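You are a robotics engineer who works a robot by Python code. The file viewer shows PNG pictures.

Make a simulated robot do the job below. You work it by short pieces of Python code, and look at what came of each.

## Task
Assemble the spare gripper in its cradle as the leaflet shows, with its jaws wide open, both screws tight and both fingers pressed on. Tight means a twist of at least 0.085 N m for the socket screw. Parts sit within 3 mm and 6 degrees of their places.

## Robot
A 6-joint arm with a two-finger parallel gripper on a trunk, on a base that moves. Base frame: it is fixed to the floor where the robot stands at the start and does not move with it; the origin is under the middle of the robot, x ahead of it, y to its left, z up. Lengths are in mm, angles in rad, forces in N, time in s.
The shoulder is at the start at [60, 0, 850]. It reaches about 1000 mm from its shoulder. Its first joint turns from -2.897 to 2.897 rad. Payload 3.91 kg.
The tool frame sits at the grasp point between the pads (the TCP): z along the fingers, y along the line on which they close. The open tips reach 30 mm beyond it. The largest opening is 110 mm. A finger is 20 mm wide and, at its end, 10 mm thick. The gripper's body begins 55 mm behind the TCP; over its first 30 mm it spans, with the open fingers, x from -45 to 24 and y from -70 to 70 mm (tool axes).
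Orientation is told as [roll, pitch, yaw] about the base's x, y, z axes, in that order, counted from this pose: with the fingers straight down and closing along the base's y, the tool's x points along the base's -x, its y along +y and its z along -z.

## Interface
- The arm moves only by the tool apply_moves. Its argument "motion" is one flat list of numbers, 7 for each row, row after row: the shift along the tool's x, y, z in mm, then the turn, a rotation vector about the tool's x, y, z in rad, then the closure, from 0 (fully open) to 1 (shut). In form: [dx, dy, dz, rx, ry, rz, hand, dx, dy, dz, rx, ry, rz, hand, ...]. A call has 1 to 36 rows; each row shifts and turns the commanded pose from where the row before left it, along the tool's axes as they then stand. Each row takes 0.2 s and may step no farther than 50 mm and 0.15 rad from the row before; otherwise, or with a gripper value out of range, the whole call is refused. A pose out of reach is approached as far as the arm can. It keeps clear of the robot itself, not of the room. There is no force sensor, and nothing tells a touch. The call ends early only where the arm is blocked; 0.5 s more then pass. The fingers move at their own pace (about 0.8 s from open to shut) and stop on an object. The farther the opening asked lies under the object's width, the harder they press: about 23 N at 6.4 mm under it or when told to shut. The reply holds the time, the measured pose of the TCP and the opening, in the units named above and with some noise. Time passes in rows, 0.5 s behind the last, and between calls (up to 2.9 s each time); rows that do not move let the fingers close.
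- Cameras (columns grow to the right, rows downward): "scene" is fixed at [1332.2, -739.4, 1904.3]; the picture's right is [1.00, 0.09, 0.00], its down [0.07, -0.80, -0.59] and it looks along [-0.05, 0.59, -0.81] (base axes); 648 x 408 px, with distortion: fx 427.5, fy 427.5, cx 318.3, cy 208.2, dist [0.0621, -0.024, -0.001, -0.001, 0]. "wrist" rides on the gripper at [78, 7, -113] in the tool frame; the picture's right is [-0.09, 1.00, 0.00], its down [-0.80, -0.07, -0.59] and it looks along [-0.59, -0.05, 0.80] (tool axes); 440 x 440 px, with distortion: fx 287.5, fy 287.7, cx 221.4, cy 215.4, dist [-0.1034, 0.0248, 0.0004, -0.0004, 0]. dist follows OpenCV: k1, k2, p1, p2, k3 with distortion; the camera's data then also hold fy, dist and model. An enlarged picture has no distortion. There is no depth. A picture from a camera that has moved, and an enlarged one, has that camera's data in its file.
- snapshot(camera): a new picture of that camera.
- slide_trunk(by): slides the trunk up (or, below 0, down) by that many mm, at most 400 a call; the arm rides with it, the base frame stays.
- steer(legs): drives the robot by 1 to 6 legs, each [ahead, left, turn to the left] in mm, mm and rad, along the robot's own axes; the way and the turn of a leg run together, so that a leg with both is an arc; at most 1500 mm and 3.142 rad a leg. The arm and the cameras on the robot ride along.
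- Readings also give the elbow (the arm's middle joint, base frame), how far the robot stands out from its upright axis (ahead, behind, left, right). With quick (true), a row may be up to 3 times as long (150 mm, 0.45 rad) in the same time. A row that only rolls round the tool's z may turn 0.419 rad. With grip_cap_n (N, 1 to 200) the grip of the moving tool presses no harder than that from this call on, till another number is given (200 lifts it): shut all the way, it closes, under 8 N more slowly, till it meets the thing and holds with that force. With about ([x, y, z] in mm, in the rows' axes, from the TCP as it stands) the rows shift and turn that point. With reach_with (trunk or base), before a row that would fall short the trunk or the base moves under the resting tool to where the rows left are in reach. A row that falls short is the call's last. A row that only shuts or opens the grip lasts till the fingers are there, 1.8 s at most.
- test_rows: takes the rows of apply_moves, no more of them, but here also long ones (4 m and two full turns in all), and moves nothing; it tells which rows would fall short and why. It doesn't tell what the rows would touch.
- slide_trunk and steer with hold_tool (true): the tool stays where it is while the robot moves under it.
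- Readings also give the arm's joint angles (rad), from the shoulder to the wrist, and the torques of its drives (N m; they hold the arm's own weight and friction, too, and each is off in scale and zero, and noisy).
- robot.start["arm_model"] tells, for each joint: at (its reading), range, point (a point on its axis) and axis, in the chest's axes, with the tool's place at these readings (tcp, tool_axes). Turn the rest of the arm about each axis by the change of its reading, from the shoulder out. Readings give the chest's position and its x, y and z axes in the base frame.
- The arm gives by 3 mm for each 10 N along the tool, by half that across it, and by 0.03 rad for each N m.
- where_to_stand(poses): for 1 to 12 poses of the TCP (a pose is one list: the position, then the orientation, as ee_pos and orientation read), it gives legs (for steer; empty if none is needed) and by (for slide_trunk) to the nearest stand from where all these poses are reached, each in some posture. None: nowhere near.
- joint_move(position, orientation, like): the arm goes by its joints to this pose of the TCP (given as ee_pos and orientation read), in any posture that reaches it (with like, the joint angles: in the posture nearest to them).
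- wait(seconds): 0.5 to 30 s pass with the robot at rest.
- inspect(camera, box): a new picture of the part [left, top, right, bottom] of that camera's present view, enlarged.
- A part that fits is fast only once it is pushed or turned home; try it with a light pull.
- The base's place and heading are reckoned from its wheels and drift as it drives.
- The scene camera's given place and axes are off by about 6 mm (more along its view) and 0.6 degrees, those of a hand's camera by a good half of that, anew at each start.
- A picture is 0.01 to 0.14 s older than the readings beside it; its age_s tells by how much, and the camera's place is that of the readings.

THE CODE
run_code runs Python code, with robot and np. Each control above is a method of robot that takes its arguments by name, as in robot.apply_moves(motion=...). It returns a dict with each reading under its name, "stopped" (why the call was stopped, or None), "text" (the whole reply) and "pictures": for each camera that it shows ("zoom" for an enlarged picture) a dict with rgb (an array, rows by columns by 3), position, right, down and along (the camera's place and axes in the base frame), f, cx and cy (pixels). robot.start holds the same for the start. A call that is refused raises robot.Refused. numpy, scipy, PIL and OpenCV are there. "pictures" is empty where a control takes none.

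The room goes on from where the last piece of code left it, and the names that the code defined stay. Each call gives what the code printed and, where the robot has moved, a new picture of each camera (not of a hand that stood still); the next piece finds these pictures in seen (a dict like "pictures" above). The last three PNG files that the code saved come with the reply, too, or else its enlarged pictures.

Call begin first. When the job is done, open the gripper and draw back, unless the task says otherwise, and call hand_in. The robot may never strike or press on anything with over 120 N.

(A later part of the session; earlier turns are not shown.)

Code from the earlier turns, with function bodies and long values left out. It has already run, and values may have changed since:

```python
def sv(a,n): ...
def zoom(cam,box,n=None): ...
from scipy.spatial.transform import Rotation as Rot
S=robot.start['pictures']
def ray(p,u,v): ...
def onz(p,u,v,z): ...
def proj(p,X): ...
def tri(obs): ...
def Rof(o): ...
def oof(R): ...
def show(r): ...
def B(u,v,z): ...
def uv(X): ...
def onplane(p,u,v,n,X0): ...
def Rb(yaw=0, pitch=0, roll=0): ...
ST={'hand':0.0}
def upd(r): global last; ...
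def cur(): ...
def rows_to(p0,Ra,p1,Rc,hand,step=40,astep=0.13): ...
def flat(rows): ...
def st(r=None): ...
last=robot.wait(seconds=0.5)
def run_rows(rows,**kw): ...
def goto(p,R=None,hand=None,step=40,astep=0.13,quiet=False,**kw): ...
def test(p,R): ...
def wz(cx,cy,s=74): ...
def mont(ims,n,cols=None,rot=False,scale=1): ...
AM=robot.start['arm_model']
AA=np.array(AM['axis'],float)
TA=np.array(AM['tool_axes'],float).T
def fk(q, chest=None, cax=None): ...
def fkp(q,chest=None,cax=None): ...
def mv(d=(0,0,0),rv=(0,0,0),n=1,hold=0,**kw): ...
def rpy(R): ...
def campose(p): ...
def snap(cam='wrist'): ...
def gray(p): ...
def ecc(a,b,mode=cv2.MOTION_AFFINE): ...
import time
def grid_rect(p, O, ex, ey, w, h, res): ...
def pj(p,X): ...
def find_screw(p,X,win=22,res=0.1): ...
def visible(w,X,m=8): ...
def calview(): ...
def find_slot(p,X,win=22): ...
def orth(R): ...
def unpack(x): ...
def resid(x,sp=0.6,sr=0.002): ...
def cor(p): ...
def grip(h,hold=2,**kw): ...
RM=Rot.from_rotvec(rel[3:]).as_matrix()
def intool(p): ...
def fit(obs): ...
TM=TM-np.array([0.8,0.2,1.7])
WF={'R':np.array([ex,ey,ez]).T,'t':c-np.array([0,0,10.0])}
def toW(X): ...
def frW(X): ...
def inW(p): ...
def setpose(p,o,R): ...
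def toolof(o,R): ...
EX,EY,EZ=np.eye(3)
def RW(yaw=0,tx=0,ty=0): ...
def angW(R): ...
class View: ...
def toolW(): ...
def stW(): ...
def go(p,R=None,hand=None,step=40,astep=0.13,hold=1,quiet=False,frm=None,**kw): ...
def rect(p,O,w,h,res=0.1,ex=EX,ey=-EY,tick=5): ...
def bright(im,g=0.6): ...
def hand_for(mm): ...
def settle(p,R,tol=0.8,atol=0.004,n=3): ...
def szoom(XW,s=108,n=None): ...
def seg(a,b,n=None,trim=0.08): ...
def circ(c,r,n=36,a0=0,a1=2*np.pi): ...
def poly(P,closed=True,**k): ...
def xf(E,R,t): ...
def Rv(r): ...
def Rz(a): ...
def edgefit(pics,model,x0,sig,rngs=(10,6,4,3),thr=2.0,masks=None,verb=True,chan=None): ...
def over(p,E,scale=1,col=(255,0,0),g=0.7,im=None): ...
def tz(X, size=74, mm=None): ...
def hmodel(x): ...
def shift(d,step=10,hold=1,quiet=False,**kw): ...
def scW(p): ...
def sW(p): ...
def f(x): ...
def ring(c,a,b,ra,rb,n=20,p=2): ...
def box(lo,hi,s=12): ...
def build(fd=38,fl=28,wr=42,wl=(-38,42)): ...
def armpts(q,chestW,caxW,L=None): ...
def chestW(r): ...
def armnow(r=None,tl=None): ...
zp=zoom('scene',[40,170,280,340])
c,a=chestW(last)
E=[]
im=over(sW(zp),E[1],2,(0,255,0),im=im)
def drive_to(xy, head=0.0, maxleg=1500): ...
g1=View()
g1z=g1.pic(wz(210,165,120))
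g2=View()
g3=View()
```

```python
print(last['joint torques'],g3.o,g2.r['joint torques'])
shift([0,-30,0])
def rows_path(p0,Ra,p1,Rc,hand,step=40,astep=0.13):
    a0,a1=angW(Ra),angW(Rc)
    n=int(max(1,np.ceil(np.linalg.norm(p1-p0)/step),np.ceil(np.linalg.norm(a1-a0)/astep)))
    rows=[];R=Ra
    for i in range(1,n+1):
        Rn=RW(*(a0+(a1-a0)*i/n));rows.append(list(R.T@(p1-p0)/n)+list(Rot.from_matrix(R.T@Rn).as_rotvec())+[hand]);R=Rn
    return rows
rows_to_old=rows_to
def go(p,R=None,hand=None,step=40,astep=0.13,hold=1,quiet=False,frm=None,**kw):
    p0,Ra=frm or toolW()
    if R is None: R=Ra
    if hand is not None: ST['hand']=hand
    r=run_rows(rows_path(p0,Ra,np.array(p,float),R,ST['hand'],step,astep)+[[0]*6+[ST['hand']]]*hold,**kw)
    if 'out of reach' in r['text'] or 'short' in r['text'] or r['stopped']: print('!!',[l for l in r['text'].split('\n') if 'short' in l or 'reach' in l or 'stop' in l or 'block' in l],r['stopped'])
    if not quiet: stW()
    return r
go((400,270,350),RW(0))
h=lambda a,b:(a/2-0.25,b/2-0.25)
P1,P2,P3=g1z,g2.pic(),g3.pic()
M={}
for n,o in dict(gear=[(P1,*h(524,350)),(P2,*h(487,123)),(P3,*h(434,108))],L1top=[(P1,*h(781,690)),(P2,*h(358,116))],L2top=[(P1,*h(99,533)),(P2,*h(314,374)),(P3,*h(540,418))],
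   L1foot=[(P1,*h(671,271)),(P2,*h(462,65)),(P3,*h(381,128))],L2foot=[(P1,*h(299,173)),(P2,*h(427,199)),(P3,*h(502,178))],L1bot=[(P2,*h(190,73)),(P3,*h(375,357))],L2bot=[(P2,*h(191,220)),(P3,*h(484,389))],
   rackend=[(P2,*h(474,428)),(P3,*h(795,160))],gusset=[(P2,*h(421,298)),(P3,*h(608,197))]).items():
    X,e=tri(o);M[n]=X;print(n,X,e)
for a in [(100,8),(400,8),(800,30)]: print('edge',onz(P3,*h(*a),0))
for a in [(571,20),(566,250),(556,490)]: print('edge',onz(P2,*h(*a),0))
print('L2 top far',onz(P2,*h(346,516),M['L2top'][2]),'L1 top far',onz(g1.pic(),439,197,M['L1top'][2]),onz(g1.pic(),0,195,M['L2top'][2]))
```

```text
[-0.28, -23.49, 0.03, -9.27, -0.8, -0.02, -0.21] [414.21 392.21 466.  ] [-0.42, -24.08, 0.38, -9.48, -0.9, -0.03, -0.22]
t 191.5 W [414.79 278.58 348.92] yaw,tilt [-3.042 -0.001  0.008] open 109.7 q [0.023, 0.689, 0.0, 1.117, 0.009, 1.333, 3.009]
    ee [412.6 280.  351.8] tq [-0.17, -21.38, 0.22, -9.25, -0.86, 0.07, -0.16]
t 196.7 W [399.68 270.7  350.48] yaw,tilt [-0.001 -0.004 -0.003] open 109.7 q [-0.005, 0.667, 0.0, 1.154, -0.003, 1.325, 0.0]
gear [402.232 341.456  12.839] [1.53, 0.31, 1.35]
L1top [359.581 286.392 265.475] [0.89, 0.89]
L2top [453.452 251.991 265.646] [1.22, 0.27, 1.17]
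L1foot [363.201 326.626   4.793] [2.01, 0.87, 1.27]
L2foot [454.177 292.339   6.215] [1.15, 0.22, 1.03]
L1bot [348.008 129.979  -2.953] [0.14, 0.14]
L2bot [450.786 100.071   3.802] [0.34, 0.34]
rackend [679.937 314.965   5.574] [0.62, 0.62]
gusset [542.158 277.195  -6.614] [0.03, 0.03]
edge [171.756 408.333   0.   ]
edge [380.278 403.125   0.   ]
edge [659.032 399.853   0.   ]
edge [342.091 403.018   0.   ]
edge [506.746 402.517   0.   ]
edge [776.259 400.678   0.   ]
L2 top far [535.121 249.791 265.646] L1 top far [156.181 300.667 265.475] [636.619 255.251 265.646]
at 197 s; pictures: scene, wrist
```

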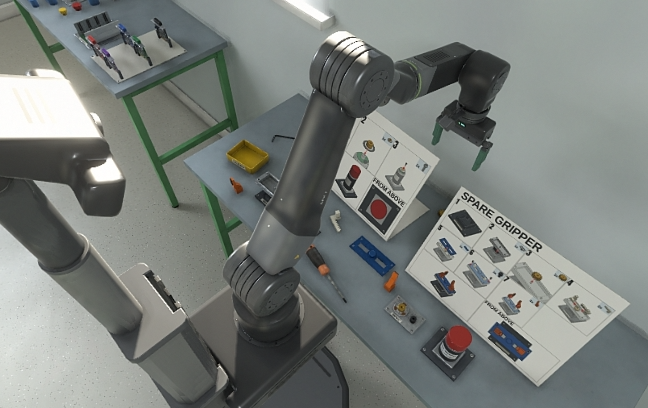

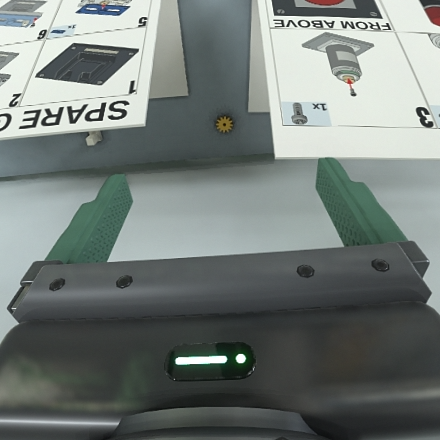

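```python
def build2():
    L=build(fd=38,fl=25,wr=42,wl=(-40,36));T=lambda P:P@TA.T+np.array(AM['tcp'])
    L['body']=(6,T(np.vstack([box([-24,-62,-112],[24,62,-55]),box([-45,-18,-105],[-20,18,-62])])))
    L['cam']=(6,T(np.vstack([box([-14,-14,-27],[14,14,2],7)@RM.T+TM,box([30,-6,-135],[90,14,-118])])))
    return L
LK=build2()
JI=[0,1,3,4,5,6];RNG=np.array(AM['range'])
def ik(p,R,c,a,q0=None):
    q=np.array(q0 if q0 is not None else last['joint angles'],float)
    for it in range(30):
        pts,tcp,Rt,Ts=fkp(q,c,a);e=np.r_[p-tcp,200*Rot.from_matrix(R@orth(Rt).T).as_rotvec()]
        if np.abs(e).max()<0.02: break
        J=np.array([np.r_[np.cross(Ts[i][0]@AA[i],tcp-pts[i]),200*Ts[i][0]@AA[i]] for i in JI]).T
        dq=np.linalg.solve(J.T@J+4*np.eye(6),J.T@e);q[JI]+=dq*min(1,0.4/np.abs(dq).max())
    ok=np.abs(e).max()<0.5 and all(RNG[i,0]<=q[i]<=RNG[i,1] for i in JI)
    return q,ok
def plate_d(P,top,bot,ex,L,th=3):
    ex=np.array(ex,float);ex/=np.linalg.norm(ex);d=bot-top;d=d-ex*(d@ex);Hh=np.linalg.norm(d);d/=Hh;n=np.cross(ex,d)
    Q=P-top;a=Q@ex;b=Q@d;c=Q@n
    return np.sqrt(np.maximum(0,np.maximum(-a,a-L))**2+np.maximum(0,np.maximum(-b,b-Hh))**2+np.maximum(0,abs(c)-th)**2)
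ENV=dict(L1=(M['L1top'],np.array([348.5,130,0.]),[-1,0.068,0],420),L2=(M['L2top'],np.array([450.8,98,0.]),[1,-0.01,0],425),wall=415)
def clear(q,c,a,off=0,env=None):
    env=env or ENV;out={}
    for n,P in armpts(q,c,a).items():
        P=P+off;out[n+'-L1']=plate_d(P,*env['L1']).min();out[n+'-L2']=plate_d(P,*env['L2']).min();out[n+'-wall']=env['wall']-P[:,1].max()
    return out
def chest_at(x,y,head=0,z=326): return np.array([x,y,z]),np.array([[-np.sin(head),np.cos(head),0],[-np.cos(head),-np.sin(head),0],[0,0,1]])
def pathclear(tip,R,c,a,hs=(0,30,60,90,120,150,180,210,240),dirn=EZ):
    q=None;worst=(999,)
    for s in hs:
        q,ok=ik(tip-30*R[:,2]+s*np.array(dirn),R,c,a,q)
        if not ok: return (-1,'ik',s)
        o=clear(q,c,a);k=min(o,key=o.get)
        if o[k]<worst[0]: worst=(round(o[k],1),k,s)
    return worst
t=time.time();res=[]
for bx in (200,270,340,410):
  c,a=chest_at(bx,-312)
  for yaw in (0,-0.2,0.2):
    for ty in (0,0.1,0.2,0.3):
      for tx in (0,-0.08):
        res.append((pathclear(np.array([402,341,3.]),RW(yaw,tx,ty),c,a,hs=(0,40,80,120,160,200,240)),bx,yaw,tx,ty))
res.sort(key=lambda r:-r[0][0]);print(time.time()-t)
for r in res[:14]: print(r)
print([r for r in res if r[4]==0][:6]);print([r for r in res if r[4]==0.1][:6])
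```

```text
3.780853509902954
((np.float64(11.0), 'cam-L2', 80), 410, -0.2, 0, 0.3)
((np.float64(6.6), 'fore-wall', 0), 340, -0.2, 0, 0.3)
((np.float64(6.4), 'fore-wall', 0), 410, 0, -0.08, 0.2)
((np.float64(6.4), 'fore-wall', 0), 410, -0.2, -0.08, 0.2)
((np.float64(5.6), 'fore-L1', 0), 340, 0, 0, 0.2)
((np.float64(5.6), 'fore-L1', 0), 340, -0.2, 0, 0.2)
((np.float64(3.6), 'fore-L1', 0), 410, 0, -0.08, 0.1)
((np.float64(3.6), 'fore-L1', 0), 410, -0.2, -0.08, 0.1)
((np.float64(3.6), 'fore-L1', 0), 410, 0.2, -0.08, 0.1)
((np.float64(3.3), 'fore-L1', 0), 270, 0, 0, 0.2)
((np.float64(3.3), 'fore-L1', 0), 270, -0.2, 0, 0.2)
((np.float64(2.7), 'fore-L1', 0), 410, 0, 0, 0.2)
((np.float64(2.7), 'fore-L1', 0), 410, -0.2, 0, 0.2)
((np.float64(2.0), 'fore-L1', 0), 410, 0, 0, 0.1)
[((np.float64(1.9), 'fore-L1', 0), 340, 0, 0, 0), ((np.float64(1.9), 'fore-L1', 0), 340, 0.2, 0, 0), ((np.float64(1.6), 'fore-L1', 0), 200, 0, 0, 0), ((np.float64(1.6), 'fore-L1', 0), 200, 0.2, 0, 0), ((np.float64(1.4), 'cam-L1', 40), 200, -0.2, 0, 0), ((np.float64(1.4), 'cam-L1', 40), 340, -0.2, 0, 0)]
[((np.float64(3.6), 'fore-L1', 0), 410, 0, -0.08, 0.1), ((np.float64(3.6), 'fore-L1', 0), 410, -0.2, -0.08, 0.1), ((np.float64(3.6), 'fore-L1', 0), 410, 0.2, -0.08, 0.1), ((np.float64(2.0), 'fore-L1', 0), 410, 0, 0, 0.1), ((np.float64(2.0), 'fore-L1', 0), 410, -0.2, 0, 0.1), ((np.float64(2.0), 'fore-L1', 0), 410, 0.2, 0, 0.1)]
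at 197 s; pictures: none, as the robot has not moved
```

```python
wt=intool(S['wrist'])
for a in [(43,263),(398,243)]: print(onplane(wt,*a,EZ,[0,0,-55]))
for a in [(14,316),(430,301)]: print(onplane(wt,*a,EX,[24,0,0]))
res=[]
for bx in (370,400,430,460,500):
  c,a=chest_at(bx,-312)
  for yaw in (-1.57,):
    for ty in (0.22,0.26,0.3,0.35,0.4,0.45):
      for tx in (0,0.04):
        res.append((pathclear(np.array([402,341,3.]),RW(yaw,tx,ty),c,a,hs=(0,30,60,90,120,150,180,210,240)),bx,yaw,tx,ty))
res.sort(key=lambda r:-r[0][0])
for r in res[:14]: print(r)
def table(tip,R,c,a,hs,dirn=EZ):
    q=None
    for s in hs:
        q,ok=ik(tip-30*R[:,2]+s*np.array(dirn),R,c,a,q);o=clear(q,c,a);print(s,ok,q.round(2),[(k,int(o[k])) for k in sorted(o,key=o.get)[:5]])
r=res[0];table(np.array([402,341,3.]),RW(*r[2:]),*chest_at(r[1],-312),range(0,301,30))
```

```text
[ 23.7   -54.811 -55.   ]
[ 22.517  55.29  -55.   ]
[ 24.    -52.898 -74.968]
[ 24.     52.212 -76.983]
((np.float64(15.3), 'body-wall', 240), 430, -1.57, 0.04, 0.26)
((np.float64(15.3), 'body-wall', 240), 460, -1.57, 0.04, 0.26)
((np.float64(15.3), 'body-wall', 240), 500, -1.57, 0.04, 0.26)
((np.float64(15.2), 'body-wall', 0), 370, -1.57, 0.04, 0.3)
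((np.float64(15.2), 'body-wall', 0), 400, -1.57, 0.04, 0.3)
((np.float64(15.2), 'body-wall', 240), 400, -1.57, 0.04, 0.35)
((np.float64(15.2), 'body-wall', 0), 430, -1.57, 0.04, 0.3)
((np.float64(15.2), 'body-wall', 240), 430, -1.57, 0.04, 0.35)
((np.float64(15.2), 'body-wall', 0), 460, -1.57, 0.04, 0.3)
((np.float64(15.2), 'body-wall', 240), 460, -1.57, 0.04, 0.35)
((np.float64(15.2), 'body-wall', 240), 460, -1.57, 0.04, 0.4)
((np.float64(15.2), 'body-wall', 0), 500, -1.57, 0.04, 0.3)
((np.float64(15.2), 'body-wall', 240), 500, -1.57, 0.04, 0.35)
((np.float64(15.2), 'body-wall', 240), 500, -1.57, 0.04, 0.4)
0 True [-0.05  1.18  0.    1.17  0.37  0.77  1.35] [('body-wall', 15), ('fore-L1', 16), ('fore-wall', 27), ('wrist-wall', 33), ('fing-wall', 38)]
30 True [-0.05  1.13  0.    1.19  0.36  0.81  1.37] [('body-wall', 15), ('fore-L1', 23), ('fore-wall', 29), ('wrist-L2', 30), ('wrist-wall', 34)]
60 True [-0.05  1.07  0.    1.2   0.35  0.85  1.39] [('body-wall', 15), ('fore-wall', 30), ('wrist-L2', 32), ('wrist-wall', 35), ('fing-wall', 38)]
90 True [-0.05  1.02  0.    1.21  0.33  0.89  1.42] [('body-wall', 15), ('fore-wall', 32), ('wrist-wall', 35), ('body-L2', 36), ('wrist-L2', 38)]
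120 True [-0.05  0.97  0.    1.21  0.32  0.94  1.44] [('body-wall', 15), ('body-L2', 21), ('fore-wall', 34), ('wrist-wall', 36), ('fing-wall', 38)]
150 True [-0.05  0.92  0.    1.2   0.31  0.99  1.46] [('body-wall', 15), ('body-L2', 19), ('fore-wall', 35), ('wrist-wall', 37), ('fing-wall', 38)]
180 True [-0.05  0.87  0.    1.19  0.3   1.04  1.48] [('body-wall', 15), ('body-L2', 21), ('fore-wall', 37), ('wrist-wall', 37), ('fing-wall', 38)]
210 True [-0.05  0.83  0.    1.17  0.29  1.1   1.5 ] [('body-wall', 15), ('body-L2', 31), ('wrist-wall', 38), ('fing-wall', 38), ('fore-wall', 39)]
240 True [-0.05  0.79  0.    1.15  0.28  1.16  1.52] [('body-wall', 15), ('wrist-wall', 38), ('fing-wall', 38), ('fing-L1', 40), ('fore-wall', 40)]
270 True [-0.05  0.76  0.    1.12  0.27  1.22  1.54] [('body-wall', 15), ('fing-L1', 38), ('wrist-wall', 38), ('fing-wall', 38), ('fore-wall', 42)]
300 True [-0.05  0.73  0.    1.08  0.27  1.29  1.55] [('body-wall', 15), ('wrist-wall', 38), ('fing-wall', 38), ('fore-wall', 44), ('fing-L1', 54)]
at 197 s; pictures: none, as the robot has not moved
```

```python
go((380,220,360),RW(0))
drive_to((440,-312))
go((410,230,380),RW(0));upd(robot.wait(seconds=0.5));g1=View()
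def tiles(v,names,size=74): return [v.zoom(M[n],size) for n in names]
t1=tiles(g1,['gear','L1top','L2top'])
go((440,320,345),RW(-np.pi/2));upd(robot.wait(seconds=0.5));g2=View();t2=tiles(g2,['gear','L1top','L2top'])
mont([over(z,M[n]) for t in (t1,t2) for z,n in zip(t,['gear','L1top','L2top'])],'a.png',3)
```

```text
t 198.5 W [380.61 220.2  359.45] yaw,tilt [-0.002  0.003  0.003] open 109.7 q [-0.042, 0.546, 0.0, 1.319, 0.003, 1.272, 0.035]
base [ 443.31  -306.804  325.257] head 0.0003373968375663504 None
t 201.6 W [408.76 230.72 380.44] yaw,tilt [-0.005  0.005  0.   ] open 109.7 q [-0.206, 0.456, 0.0, 1.393, -0.002, 1.29, 0.209]
t 205.0 W [441.65 320.36 344.12] yaw,tilt [-1.57  -0.009 -0.002] open 109.7 q [-0.117, 0.681, 0.0, 1.15, -0.002, 1.318, 1.689]
at 206 s; pictures: scene, wrist, a.png
```

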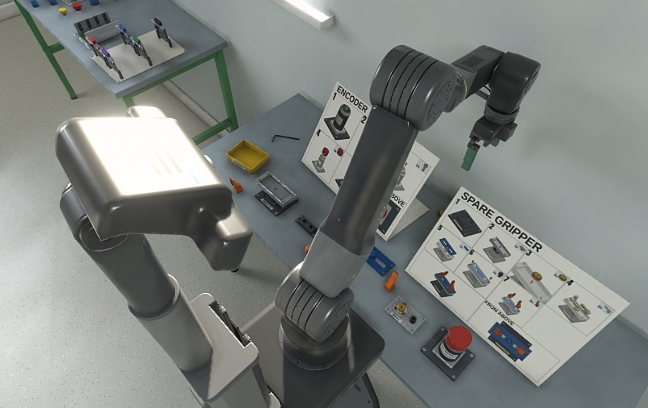

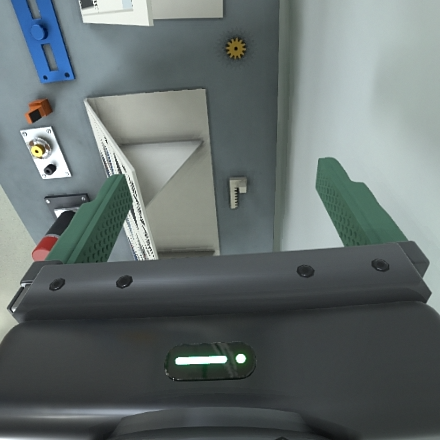

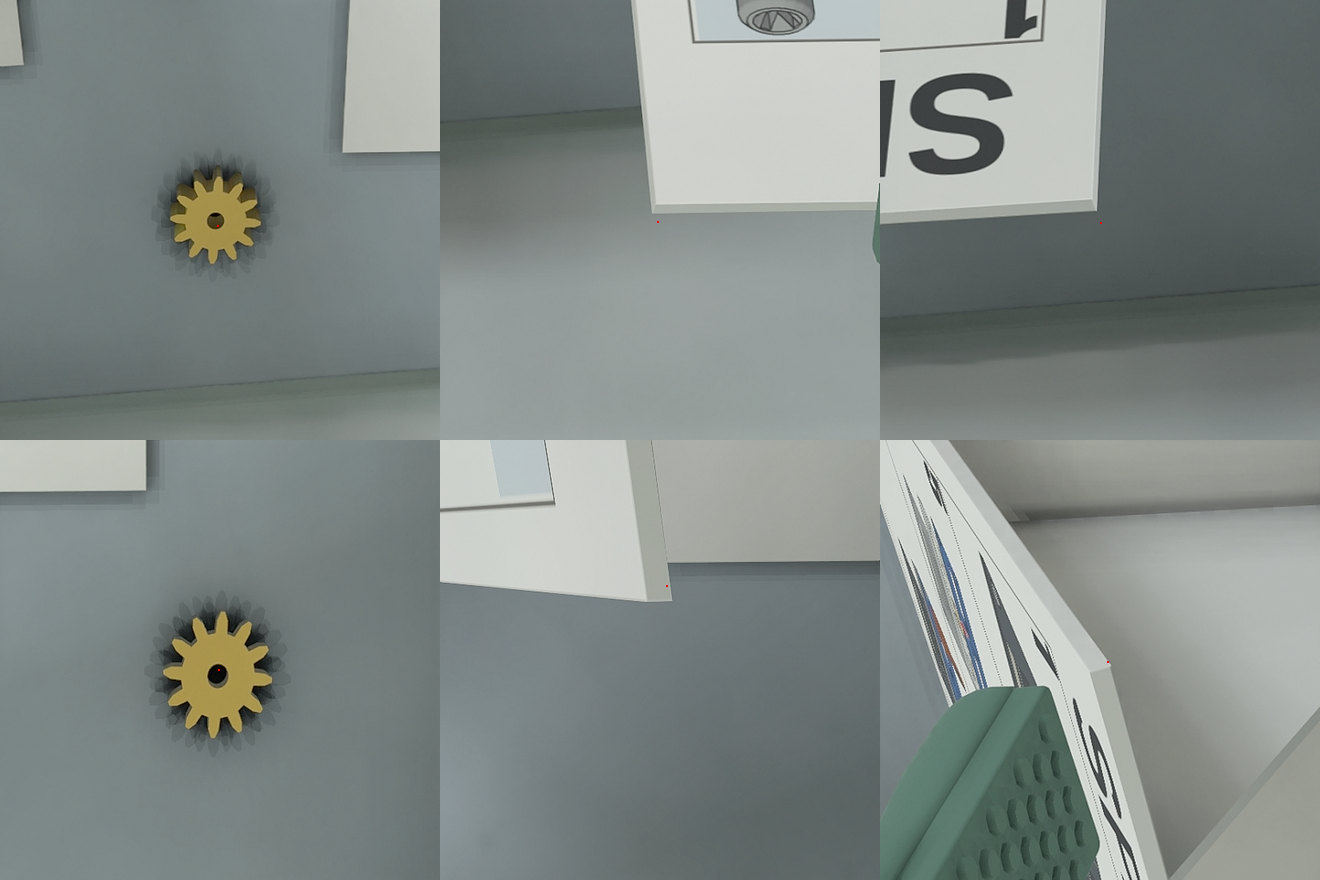

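```python
for n,o in dict(gear=[(t1[0],216,220),(t2[0],218,235)],L1top=[(t1[1],212,213),(t2[1],232,161)],L2top=[(t1[2],217,211),(t2[2],231,228)]).items():
    X,e=tri(o);M[n]=X;print(n,X,e)
ENV['L1']=(M['L1top'],)+ENV['L1'][1:];ENV['L2']=(M['L2top'],)+ENV['L2'][1:]
def build2():
    L=build(fd=38,fl=25,wr=42,wl=(-40,36));T=lambda P:P@TA.T+np.array(AM['tcp'])
    L['body']=(6,T(np.vstack([box([-24,-57,-112],[24,57,-55]),box([-45,-18,-105],[-20,18,-62])])))
    L['cam']=(6,T(np.vstack([box([-14,-14,-27],[14,14,2],7)@RM.T+TM,box([30,-6,-135],[90,14,-118])])))
    return L
LK=build2()
RG=RW(-np.pi/2,0.02,0.33);G=M['gear'].copy();tip=np.array([G[0],G[1],5.])
c,a=chestW(last);table(tip,RG,c,a,range(0,301,50))
def chk():
    c,a=chestW(last);tl=toolW();_,tcp,_,_=fkp(last['joint angles'],c,a);o=clear(last['joint angles'],c,a,tl[0]-tcp)
    print('   clear',[(k,int(o[k])) for k in sorted(o,key=o.get)[:5]],'tq',last['joint torques'])
def tipgo(tip,R,**k): go(np.array(tip)-30*R[:,2],R,**k);chk()
grip(hand_for(46),3)
tipgo(tip+[0,-3,300],RG);tipgo(tip+[0,-3,220],RG,step=20);tipgo(tip+[0,-3,150],RG,step=15)
z=zoom('scene',[380,60,560,240]);im=None;Apts,_=armnow()
mont([bright(z)],'a.png',scale=1.7)
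```

```text
gear [403.111 341.412   9.658] [0.75, 0.75]
L1top [360.567 286.196 263.452] [0.54, 0.54]
L2top [454.717 251.417 263.635] [0.69, 0.69]
0 True [-0.04  1.18  0.    1.16  0.46  0.82  1.29] [('fore-wall', 17), ('body-wall', 18), ('wrist-wall', 26), ('fore-L1', 32), ('fore-L2', 34)]
50 True [-0.04  1.09  0.    1.19  0.43  0.88  1.33] [('body-wall', 18), ('fore-wall', 20), ('wrist-wall', 28), ('wrist-L2', 34), ('fing-wall', 38)]
100 True [-0.04  1.    0.    1.2   0.41  0.95  1.37] [('body-wall', 18), ('fore-wall', 23), ('wrist-wall', 29), ('body-L2', 36), ('fing-wall', 38)]
150 True [-0.04  0.92  0.    1.19  0.38  1.03  1.41] [('body-wall', 18), ('fore-wall', 27), ('body-L2', 28), ('wrist-wall', 30), ('fing-wall', 38)]
200 True [-0.04  0.84  0.    1.17  0.37  1.12  1.45] [('body-wall', 18), ('fore-wall', 30), ('wrist-wall', 31), ('body-L2', 32), ('fing-wall', 38)]
250 True [-0.04  0.78  0.    1.13  0.35  1.21  1.49] [('body-wall', 18), ('wrist-wall', 33), ('fore-wall', 33), ('fing-L1', 37), ('fing-wall', 38)]
300 True [-0.04  0.73  0.    1.08  0.34  1.32  1.53] [('body-wall', 18), ('wrist-wall', 34), ('fore-wall', 37), ('fing-wall', 38), ('cam-wall', 53)]
t 208.8 W [411.14 337.65 332.94] yaw,tilt [-1.568  0.019  0.324] open 45.8 q [-0.049, 0.723, 0.0, 1.079, 0.335, 1.318, 1.536]
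   clear [('body-wall', 21), ('wrist-wall', 37), ('fore-wall', 40), ('fing-wall', 41), ('fing-L1', 56)] tq [0.24, -21.85, -0.19, -9.56, -0.53, 0.02, -0.22]
t 210.2 W [413.26 338.98 252.18] yaw,tilt [-1.567  0.022  0.33 ] open 45.8 q [-0.042, 0.815, 0.0, 1.159, 0.363, 1.154, 1.463]
   clear [('body-wall', 20), ('fore-wall', 34), ('wrist-wall', 34), ('fing-wall', 40), ('body-L2', 42)] tq [-0.32, -23.87, 0.35, -8.24, -0.45, 0.09, -0.17]
t 211.6 W [411.89 337.42 183.56] yaw,tilt [-1.576  0.022  0.331] open 45.8 q [-0.044, 0.909, 0.0, 1.201, 0.387, 1.026, 1.417]
   clear [('body-wall', 21), ('body-L2', 24), ('fore-wall', 31), ('wrist-wall', 34), ('fing-wall', 41)] tq [-0.8, -24.77, 0.38, -7.14, -0.43, -0.02, -0.17]
at 212 s; pictures: scene, wrist, a.png
```

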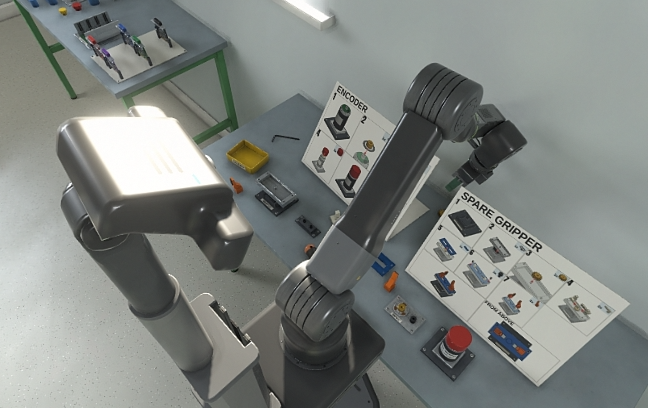

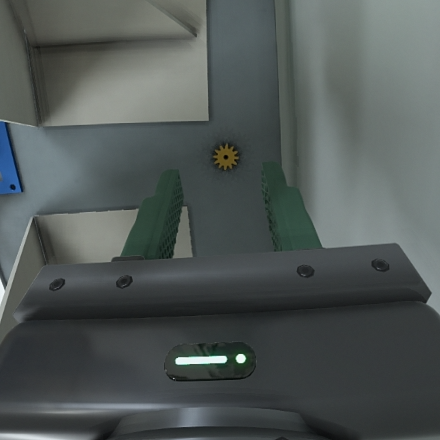

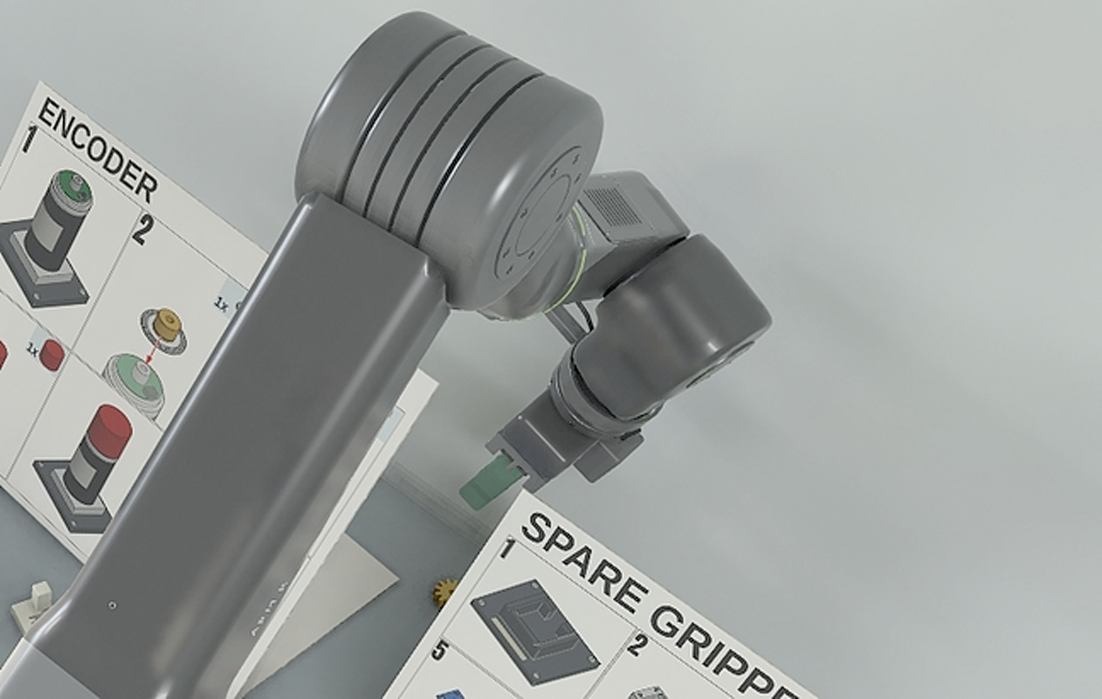

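```python
tipgo(tip+[0,-2,90],RG,step=15);tipgo(tip+[0,-1,50],RG,step=10);tipgo(tip+[0,0,28],RG,step=8)
g3=View();zg=g3.zoom(G)
def gear_outline(m=2.0,n=12,ra=14.0,rf=9.5,wt=0.55,wp=1.5,wf=1.55):
    E=[]
    for k in range(n):
        e=np.vstack([seg([rf+0.6,s*wf,0],[12,s*wp,0],3,0.2) for s in(1,-1)]+[seg([12,s*wp,0],[ra,s*wt,0],3,0.2) for s in (1,-1)]+[seg([ra,-wt,0],[ra,wt,0],2,0.3)])
        E.append(xf(e,Rz(2*np.pi*k/n),np.zeros(3)));E.append(circ([0,0,0],rf,2,2*np.pi*(k+0.45)/n,2*np.pi*(k+0.65)/n))
    return np.vstack(E)
mont([bright(zg),bright(rect(zg,G,44,44,0.1))],'a.png',scale=1.5)
z=zoom('scene',[380,100,540,240]);mont([bright(z)],'b.png',scale=1.5)
```

```text
t 213.0 W [413.11 339.3  125.81] yaw,tilt [-1.567  0.017  0.33 ] open 45.8 q [-0.04, 1.012, 0.0, 1.197, 0.412, 0.941, 1.36]
   clear [('body-wall', 19), ('fore-wall', 23), ('wrist-wall', 30), ('body-L2', 38), ('fing-wall', 40)] tq [-0.09, -26.19, 0.25, -6.41, -0.36, -0.04, -0.19]
t 214.5 W [412.15 338.01  82.21] yaw,tilt [-1.576  0.018  0.33 ] open 45.8 q [-0.04, 1.087, 0.0, 1.185, 0.433, 0.883, 1.335]
   clear [('body-wall', 21), ('fore-wall', 22), ('wrist-wall', 30), ('wrist-L2', 31), ('fing-wall', 41)] tq [-0.58, -26.51, 0.46, -6.11, -0.39, -0.01, -0.13]
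t 215.7 W [412.67 343.39  61.22] yaw,tilt [-1.577  0.018  0.33 ] open 45.8 q [-0.038, 1.129, 0.0, 1.164, 0.44, 0.864, 1.321]
   clear [('body-wall', 15), ('fore-wall', 16), ('wrist-wall', 24), ('fing-wall', 36), ('wrist-L2', 38)] tq [-0.21, -27.15, 0.29, -5.91, -0.25, 0.01, -0.16]
at 216 s; pictures: scene, wrist, a.png, b.png
```

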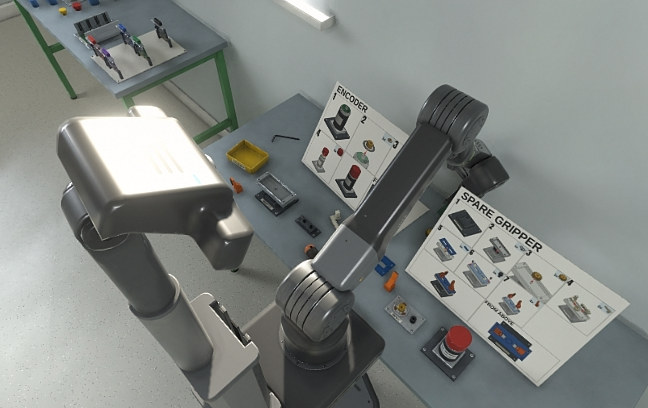

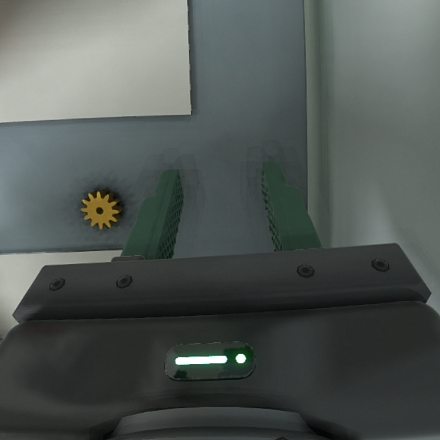

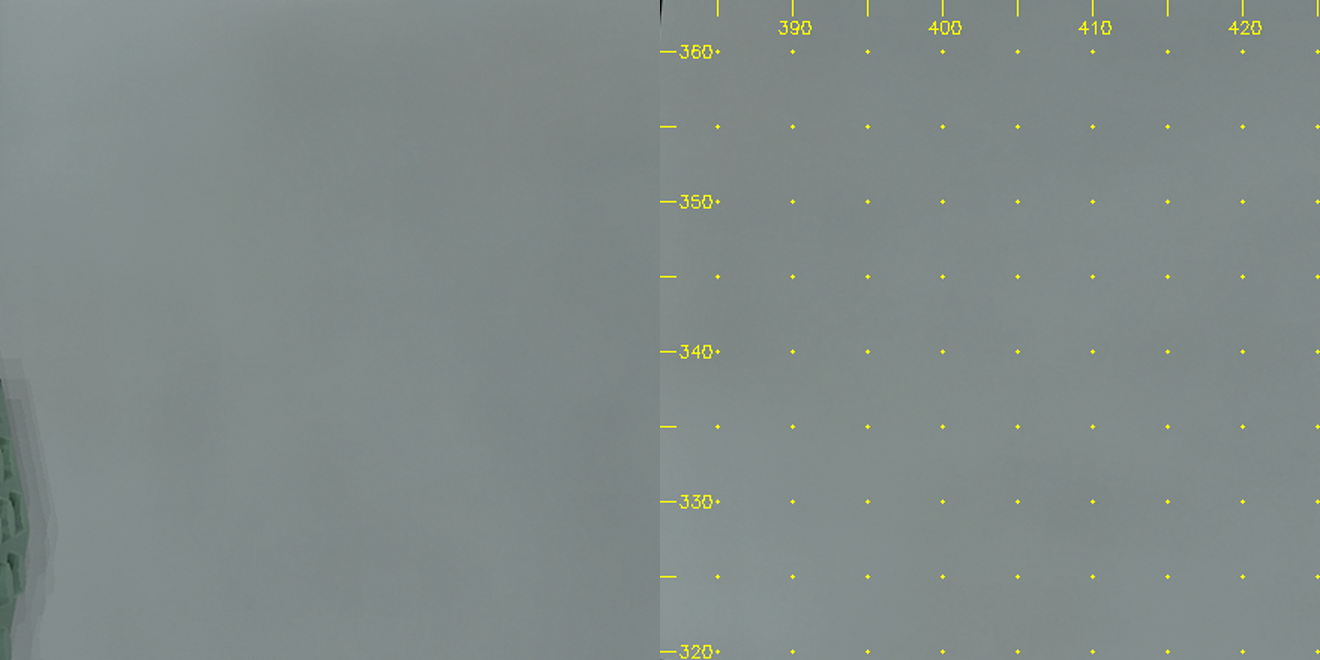

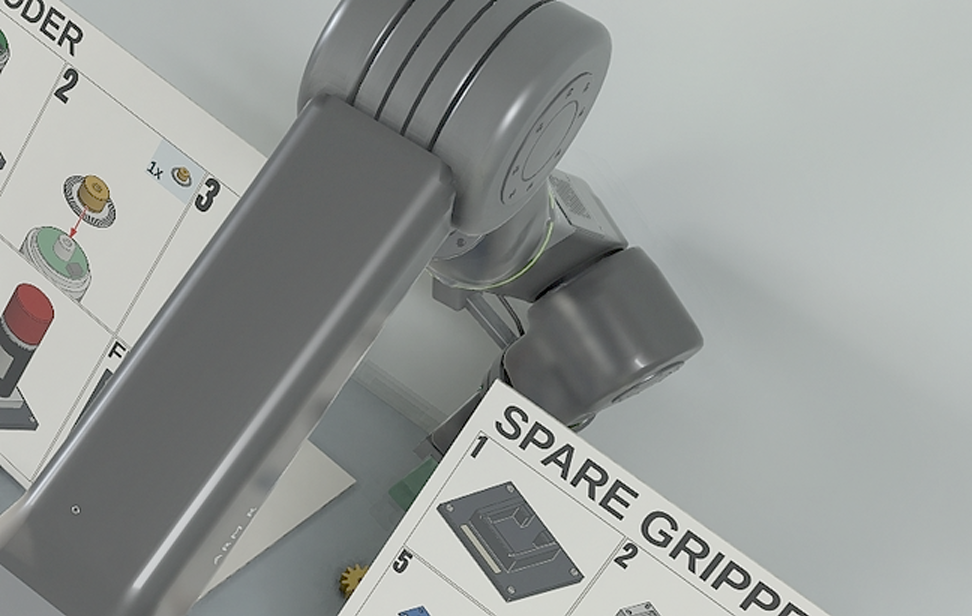

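```python
upd(robot.wait(seconds=2));g3=View()
G=onz(g3.pic(),100,211,9.7);print(G);zg=g3.zoom(G)
mont([bright(zg),bright(rect(zg,G,44,44,0.1))],'a.png',scale=1.5)
for a in [(191,114),(0,122),(189,0),(122,248),(0,253)]: print(onz(g3.pic(),*a,3))
```

```text
[420.892 256.207   9.7  ]
[363.071 327.434   3.   ]
[352.11  193.472   3.   ]
[295.751 333.963   3.   ]
[452.863 263.489   3.   ]
[449.461 160.575   3.   ]
at 218 s; pictures: scene, wrist, a.png
```

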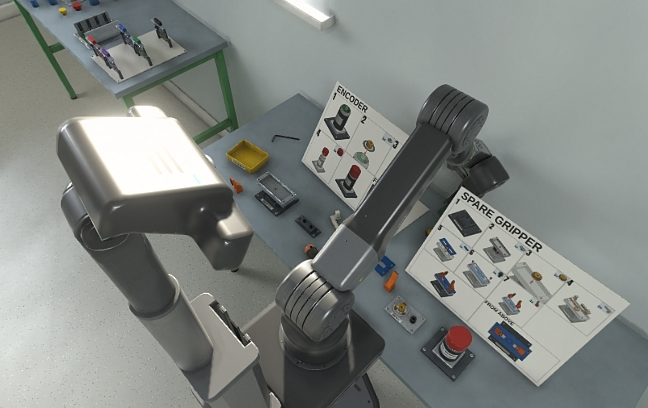

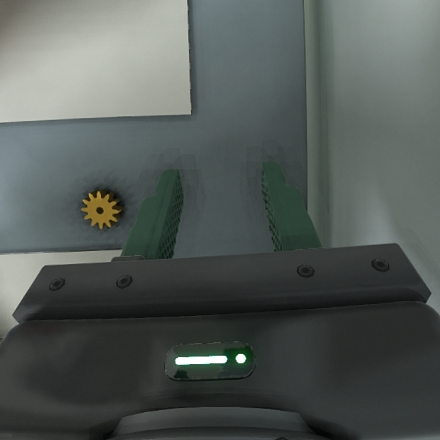

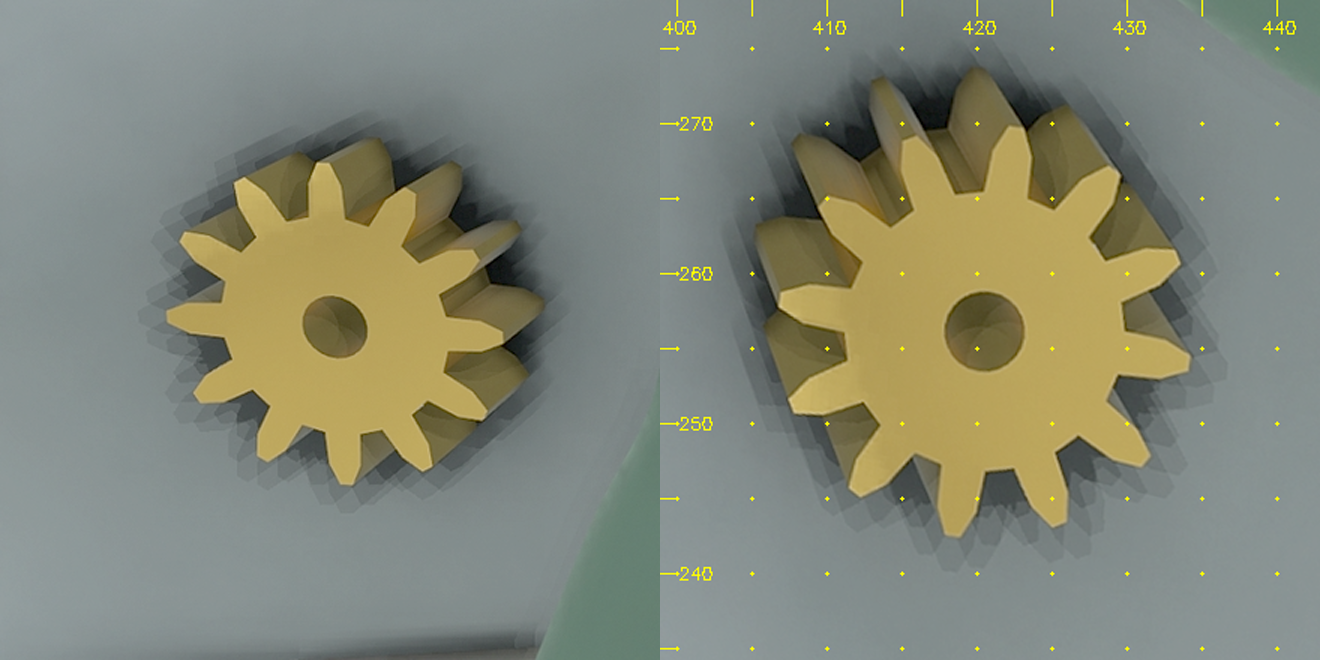

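```python
def gmodel(x):
    E=np.vstack([gear_outline(ra=14,rf=9.45,wt=x[5],wp=x[6],wf=x[7]),circ([0,0,0],x[4],24)]);return xf(E,Rz(x[3]),x[:3])
xg=edgefit([zg],gmodel,[420.5,256.1,8,-0.16,2.7,0.55,1.4,1.5],[1,1,3,.1,.3,.2,.2,.2],rngs=(8,6,4,3))
mont([over(zg,gmodel(xg),2)],'a.png')
print('bottom',tri([(zg,376/1.5,140/1.5),(setpose(zg,zg['position']+0,campose(zg)[1]),376/1.5,140/1.5)]) if 0 else '')
def lean(th,psi,side=1):
    # hand leans by th so that the wrist goes toward azimuth psi (0:+y, positive toward +x); jaws close level
    d=np.array([np.sin(psi),np.cos(psi),0]);ax=np.cross(EZ,d)*th
    return RW(-psi if side>0 else -psi+np.pi,ax[0],ax[1])
c,a=chestW(last);G=xg[:3].copy();res=[]
for th in (0.3,0.36,0.42,0.48,0.55):
    for psi in (0.3,0.45,0.6,0.75,0.9):
        R=lean(th,psi);res.append((pathclear(np.array([G[0],G[1],5]),R,c,a,hs=(0,15,30)),th,psi))
res.sort(key=lambda r:-r[0][0])
for r in res[:10]: print(r)
```

```text
fit [421.177 254.853   7.162  -0.154   2.702   0.541   1.37    1.433] sd [0.079 0.152 0.307 0.001 0.026 0.036 0.026 0.031] n [215] rms 0.17
bottom 
((np.float64(24.6), 'fore-L1', 0), 0.42, 0.6)
((np.float64(18.5), 'fore-L2', 0), 0.42, 0.75)
((np.float64(17.9), 'fore-wall', 0), 0.48, 0.6)
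((np.float64(16.1), 'fore-L1', 30), 0.36, 0.6)
((np.float64(15.6), 'fore-L2', 0), 0.48, 0.75)
((np.float64(15.4), 'cam-L1', 0), 0.36, 0.75)
((np.float64(15.3), 'fore-wall', 0), 0.48, 0.45)
((np.float64(13.7), 'fore-L1', 0), 0.42, 0.45)
((np.float64(10.6), 'fore-L2', 0), 0.42, 0.9)
((np.float64(9.7), 'fore-wall', 0), 0.55, 0.75)
at 218 s; pictures: a.png
```

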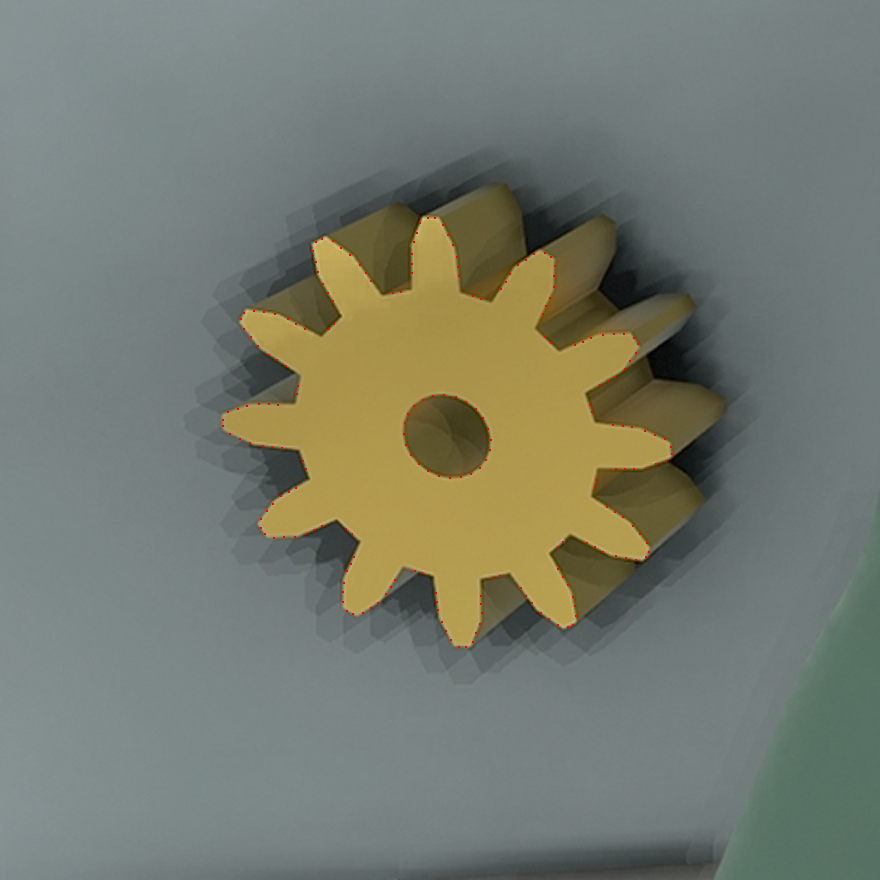

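```python
def gbot(x):
    return xf(gear_outline(ra=14,rf=9.45,wt=.54,wp=1.37,wf=1.43),Rz(xg[3]),[xg[0],xg[1],xg[2]-x[0]])
for t_ in (8,9,10): print(t_,pj(zg,[[xg[0]+14*np.cos(xg[3]+k*np.pi/6),xg[1]+14*np.sin(xg[3]+k*np.pi/6),xg[2]-t_] for k in (3,4,5)]).ravel()*2)
def plan(wps,n=8,start=None,verb=True):
    c,a=chestW(last);p0,Ra=start or toolW();q=None;W=[]
    _,tcp,_,_=fkp(last['joint angles'],c,a);off=toolW()[0]-tcp
    for tip,R in wps:
        p1=np.array(tip,float)-30*R[:,2];a0,a1=angW(Ra),angW(R);worst=(999,)
        for s in np.linspace(0,1,n):
            q,ok=ik(p0+(p1-p0)*s-off,RW(*(a0+(a1-a0)*s)),c,a,q);o=clear(q,c,a,off);k=min(o,key=o.get)
            if not ok: worst=(-1,'ik',s);break
            if o[k]<worst[0]: worst=(round(float(o[k]),1),k,round(float(s),2))
        W.append(worst);p0,Ra=p1,R
    if verb: print(W)
    return W
RG2=lean(0.42,0.62);tipG=np.array([G[0],G[1],5.])
p,R=toolW();tip0=p+30*R[:,2];print(tip0,angW(RG2))
wp=[(tip0+[8,-5,0],R),([418,300,35],RW(-1.2,-0.15,0.3)),(tipG+[0,5,30],RG2),(tipG,RG2)]
plan(wp)
```

```text
8 [714.051 413.474 679.999 307.124 595.714 224.196]
9 [719.336 409.19  685.495 303.283 601.641 220.709]
10 [724.573 404.943 690.94  299.477 607.514 217.255]
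[403.127 343.891  33.246] [-0.62  -0.342  0.244]
[(15.6, 'body-wall', 0.0), (17.0, 'cam-L1', 1.0), (10.2, 'cam-L1', 0.57), (24.3, 'cam-L1', 1.0)]
at 218 s; pictures: none, as the robot has not moved
```

```python
wp=[([412,335,28],R),([424,300,28],RW(-1.15,-0.17,0.28)),([426,270,24],RW(-0.75,-0.3,0.25)),(tipG+[0,0,17],RG2)]
Wc=plan(wp)
if min(w[0] for w in Wc)>14:
    for t_,R_ in wp: tipgo(t_,R_,step=10,astep=0.06)
g4=View();zg2=g4.zoom(G+[0,0,1])
mont([over(zg2,gmodel(xg),2)],'a.png')
```

```text
[(15.6, 'body-wall', 0.0), (20.8, 'fore-wall', 1.0), (17.3, 'cam-L1', 0.86), (19.7, 'cam-L1', 0.0)]
t 218.7 W [423.23 332.37  55.05] yaw,tilt [-1.567  0.014  0.332] open 45.8 q [-0.021, 1.127, 0.0, 1.192, 0.449, 0.848, 1.283]
   clear [('fore-wall', 24), ('body-wall', 26), ('wrist-L2', 28), ('wrist-wall', 34), ('fore-L2', 36)] tq [0.07, -26.47, 0.22, -5.85, -0.38, 0.14, -0.23]
t 220.9 W [432.25 304.75  58.08] yaw,tilt [-1.153 -0.166  0.281] open 45.8 q [-0.026, 1.14, 0.0, 1.176, 0.339, 1.012, 0.972]
   clear [('cam-L1', 20), ('fore-wall', 22), ('wrist-wall', 28), ('body-wall', 31), ('wrist-L2', 37)] tq [-0.64, -25.99, 0.1, -6.03, -0.45, 0.34, -0.18]
t 222.9 W [433.38 279.89  49.42] yaw,tilt [-0.751 -0.296  0.251] open 45.8 q [-0.038, 1.162, 0.0, 1.176, 0.288, 1.112, 0.621]
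   clear [('cam-L1', 19), ('fore-wall', 24), ('wrist-wall', 28), ('fore-L2', 32), ('fore-L1', 36)] tq [-0.39, -26.29, 0.57, -5.46, -0.35, 0.28, -0.19]
t 224.0 W [427.67 265.21  50.2 ] yaw,tilt [-0.619 -0.347  0.24 ] open 45.8 q [-0.051, 1.161, 0.0, 1.197, 0.279, 1.138, 0.508]
   clear [('cam-L1', 24), ('fore-L1', 26), ('fore-wall', 30), ('fore-L2', 33), ('wrist-wall', 33)] tq [-0.63, -26.51, 0.39, -5.22, -0.38, 0.37, -0.18]
at 224 s; pictures: scene, wrist, a.png
```

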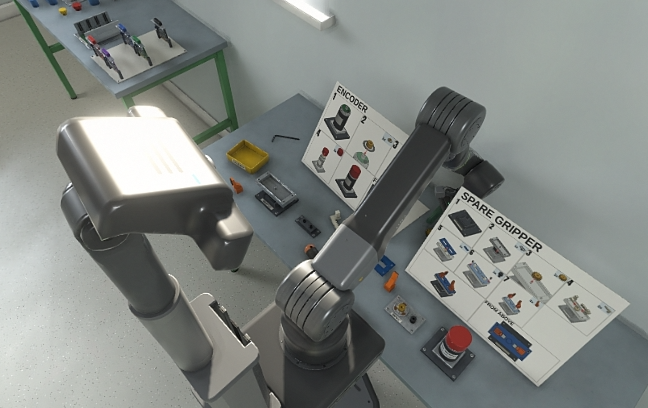

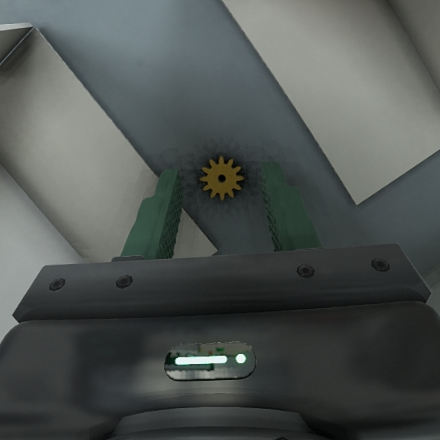

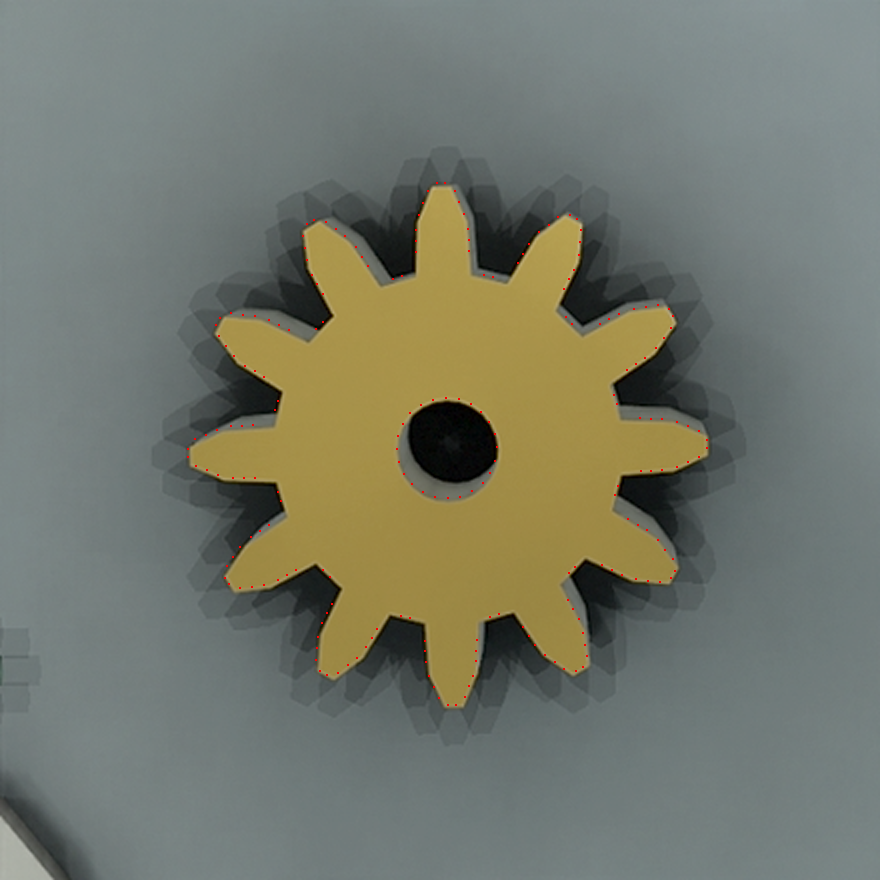

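```python
xg2=edgefit([zg2],gmodel,xg,[1,1,2,.1,0,0,0,0],rngs=(8,6,4,3))
d=np.array([np.sin(.62),np.cos(.62),0]);p,R=g4.tool();tp=p+30*R[:,2]
tgt=np.array([xg2[0],xg2[1],0])-4*d;print(tp,tgt)
shift([tgt[0]-tp[0],tgt[1]-tp[1],-8],4);chk();tq0=np.array(last['joint torques'])
for i in range(6):
    p,R=shift([0,0,-2.5],3);tp=p+30*R[:,2];print('tip',tp)
    if last['joint torques'][1]-tq0[1]>2 or tp[2]<xg2[2]-3.5: break
chk()
```

```text
fit [421.221 255.062   7.157  -0.151   2.702   0.541   1.37    1.433] sd [0.024 0.015 0.217 0.001 0.    0.    0.    0.   ] n [208] rms 0.38
[420.687 255.115  22.825] [418.897 251.806   0.   ]
t 224.9 W [425.84 261.68  42.81] yaw,tilt [-0.619 -0.346  0.24 ] open 45.8 q [-0.054, 1.171, 0.0, 1.204, 0.283, 1.121, 0.504]
    ee [426.2 263.2  44.3] tq [-0.05, -26.44, 0.75, -5.38, -0.35, 0.29, -0.21]
   clear [('cam-L1', 23), ('fore-L1', 23), ('fore-L2', 30), ('fore-wall', 33), ('wrist-wall', 37)] tq [-0.05, -26.44, 0.75, -5.38, -0.35, 0.29, -0.21]
t 225.6 W [426.61 261.76  40.29] yaw,tilt [-0.618 -0.347  0.24 ] open 45.8 q [-0.054, 1.176, 0.0, 1.201, 0.284, 1.119, 0.504]
    ee [427.3 263.3  41.5] tq [0.14, -26.1, 0.37, -5.34, -0.38, 0.43, -0.22]
tip [419.617 251.668  12.916]
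t 226.1 W [426.87 260.81  38.5 ] yaw,tilt [-0.621 -0.346  0.241] open 45.8 q [-0.054, 1.18, 0.0, 1.203, 0.284, 1.115, 0.503]
    ee [426.9 262.9  40.5] tq [-0.17, -26.2, 0.28, -5.12, -0.33, 0.34, -0.14]
tip [419.867 250.729  11.123]
t 226.6 W [426.9  260.33  35.52] yaw,tilt [-0.622 -0.346  0.24 ] open 45.8 q [-0.054, 1.183, 0.0, 1.203, 0.284, 1.11, 0.501]
    ee [427.2 261.8  38.3] tq [-0.01, -26.63, 0.91, -5.14, -0.37, 0.37, -0.21]
tip [419.914 250.245   8.137]
t 227.4 W [425.55 261.43  32.59] yaw,tilt [-0.62  -0.346  0.241] open 45.8 q [-0.054, 1.19, 0.0, 1.201, 0.286, 1.107, 0.501]
    ee [427.2 262.7  33.9] tq [-0.44, -26.54, 0.16, -5.31, -0.38, 0.42, -0.14]
tip [418.537 251.354   5.218]
t 227.9 W [425.66 260.38  31.76] yaw,tilt [-0.618 -0.346  0.243] open 45.8 q [-0.054, 1.192, 0.0, 1.201, 0.288, 1.105, 0.497]
    ee [427.3 261.3  34.8] tq [-0.11, -23.63, 0.45, -4.8, -0.33, 0.04, -0.18]
tip [418.597 250.312   4.391]
   clear [('cam-L1', 22), ('fore-L1', 23), ('fore-L2', 26), ('fore-wall', 34), ('wrist-wall', 38)] tq [-0.11, -23.63, 0.45, -4.8, -0.33, 0.04, -0.18]
at 228 s; pictures: scene, wrist
```

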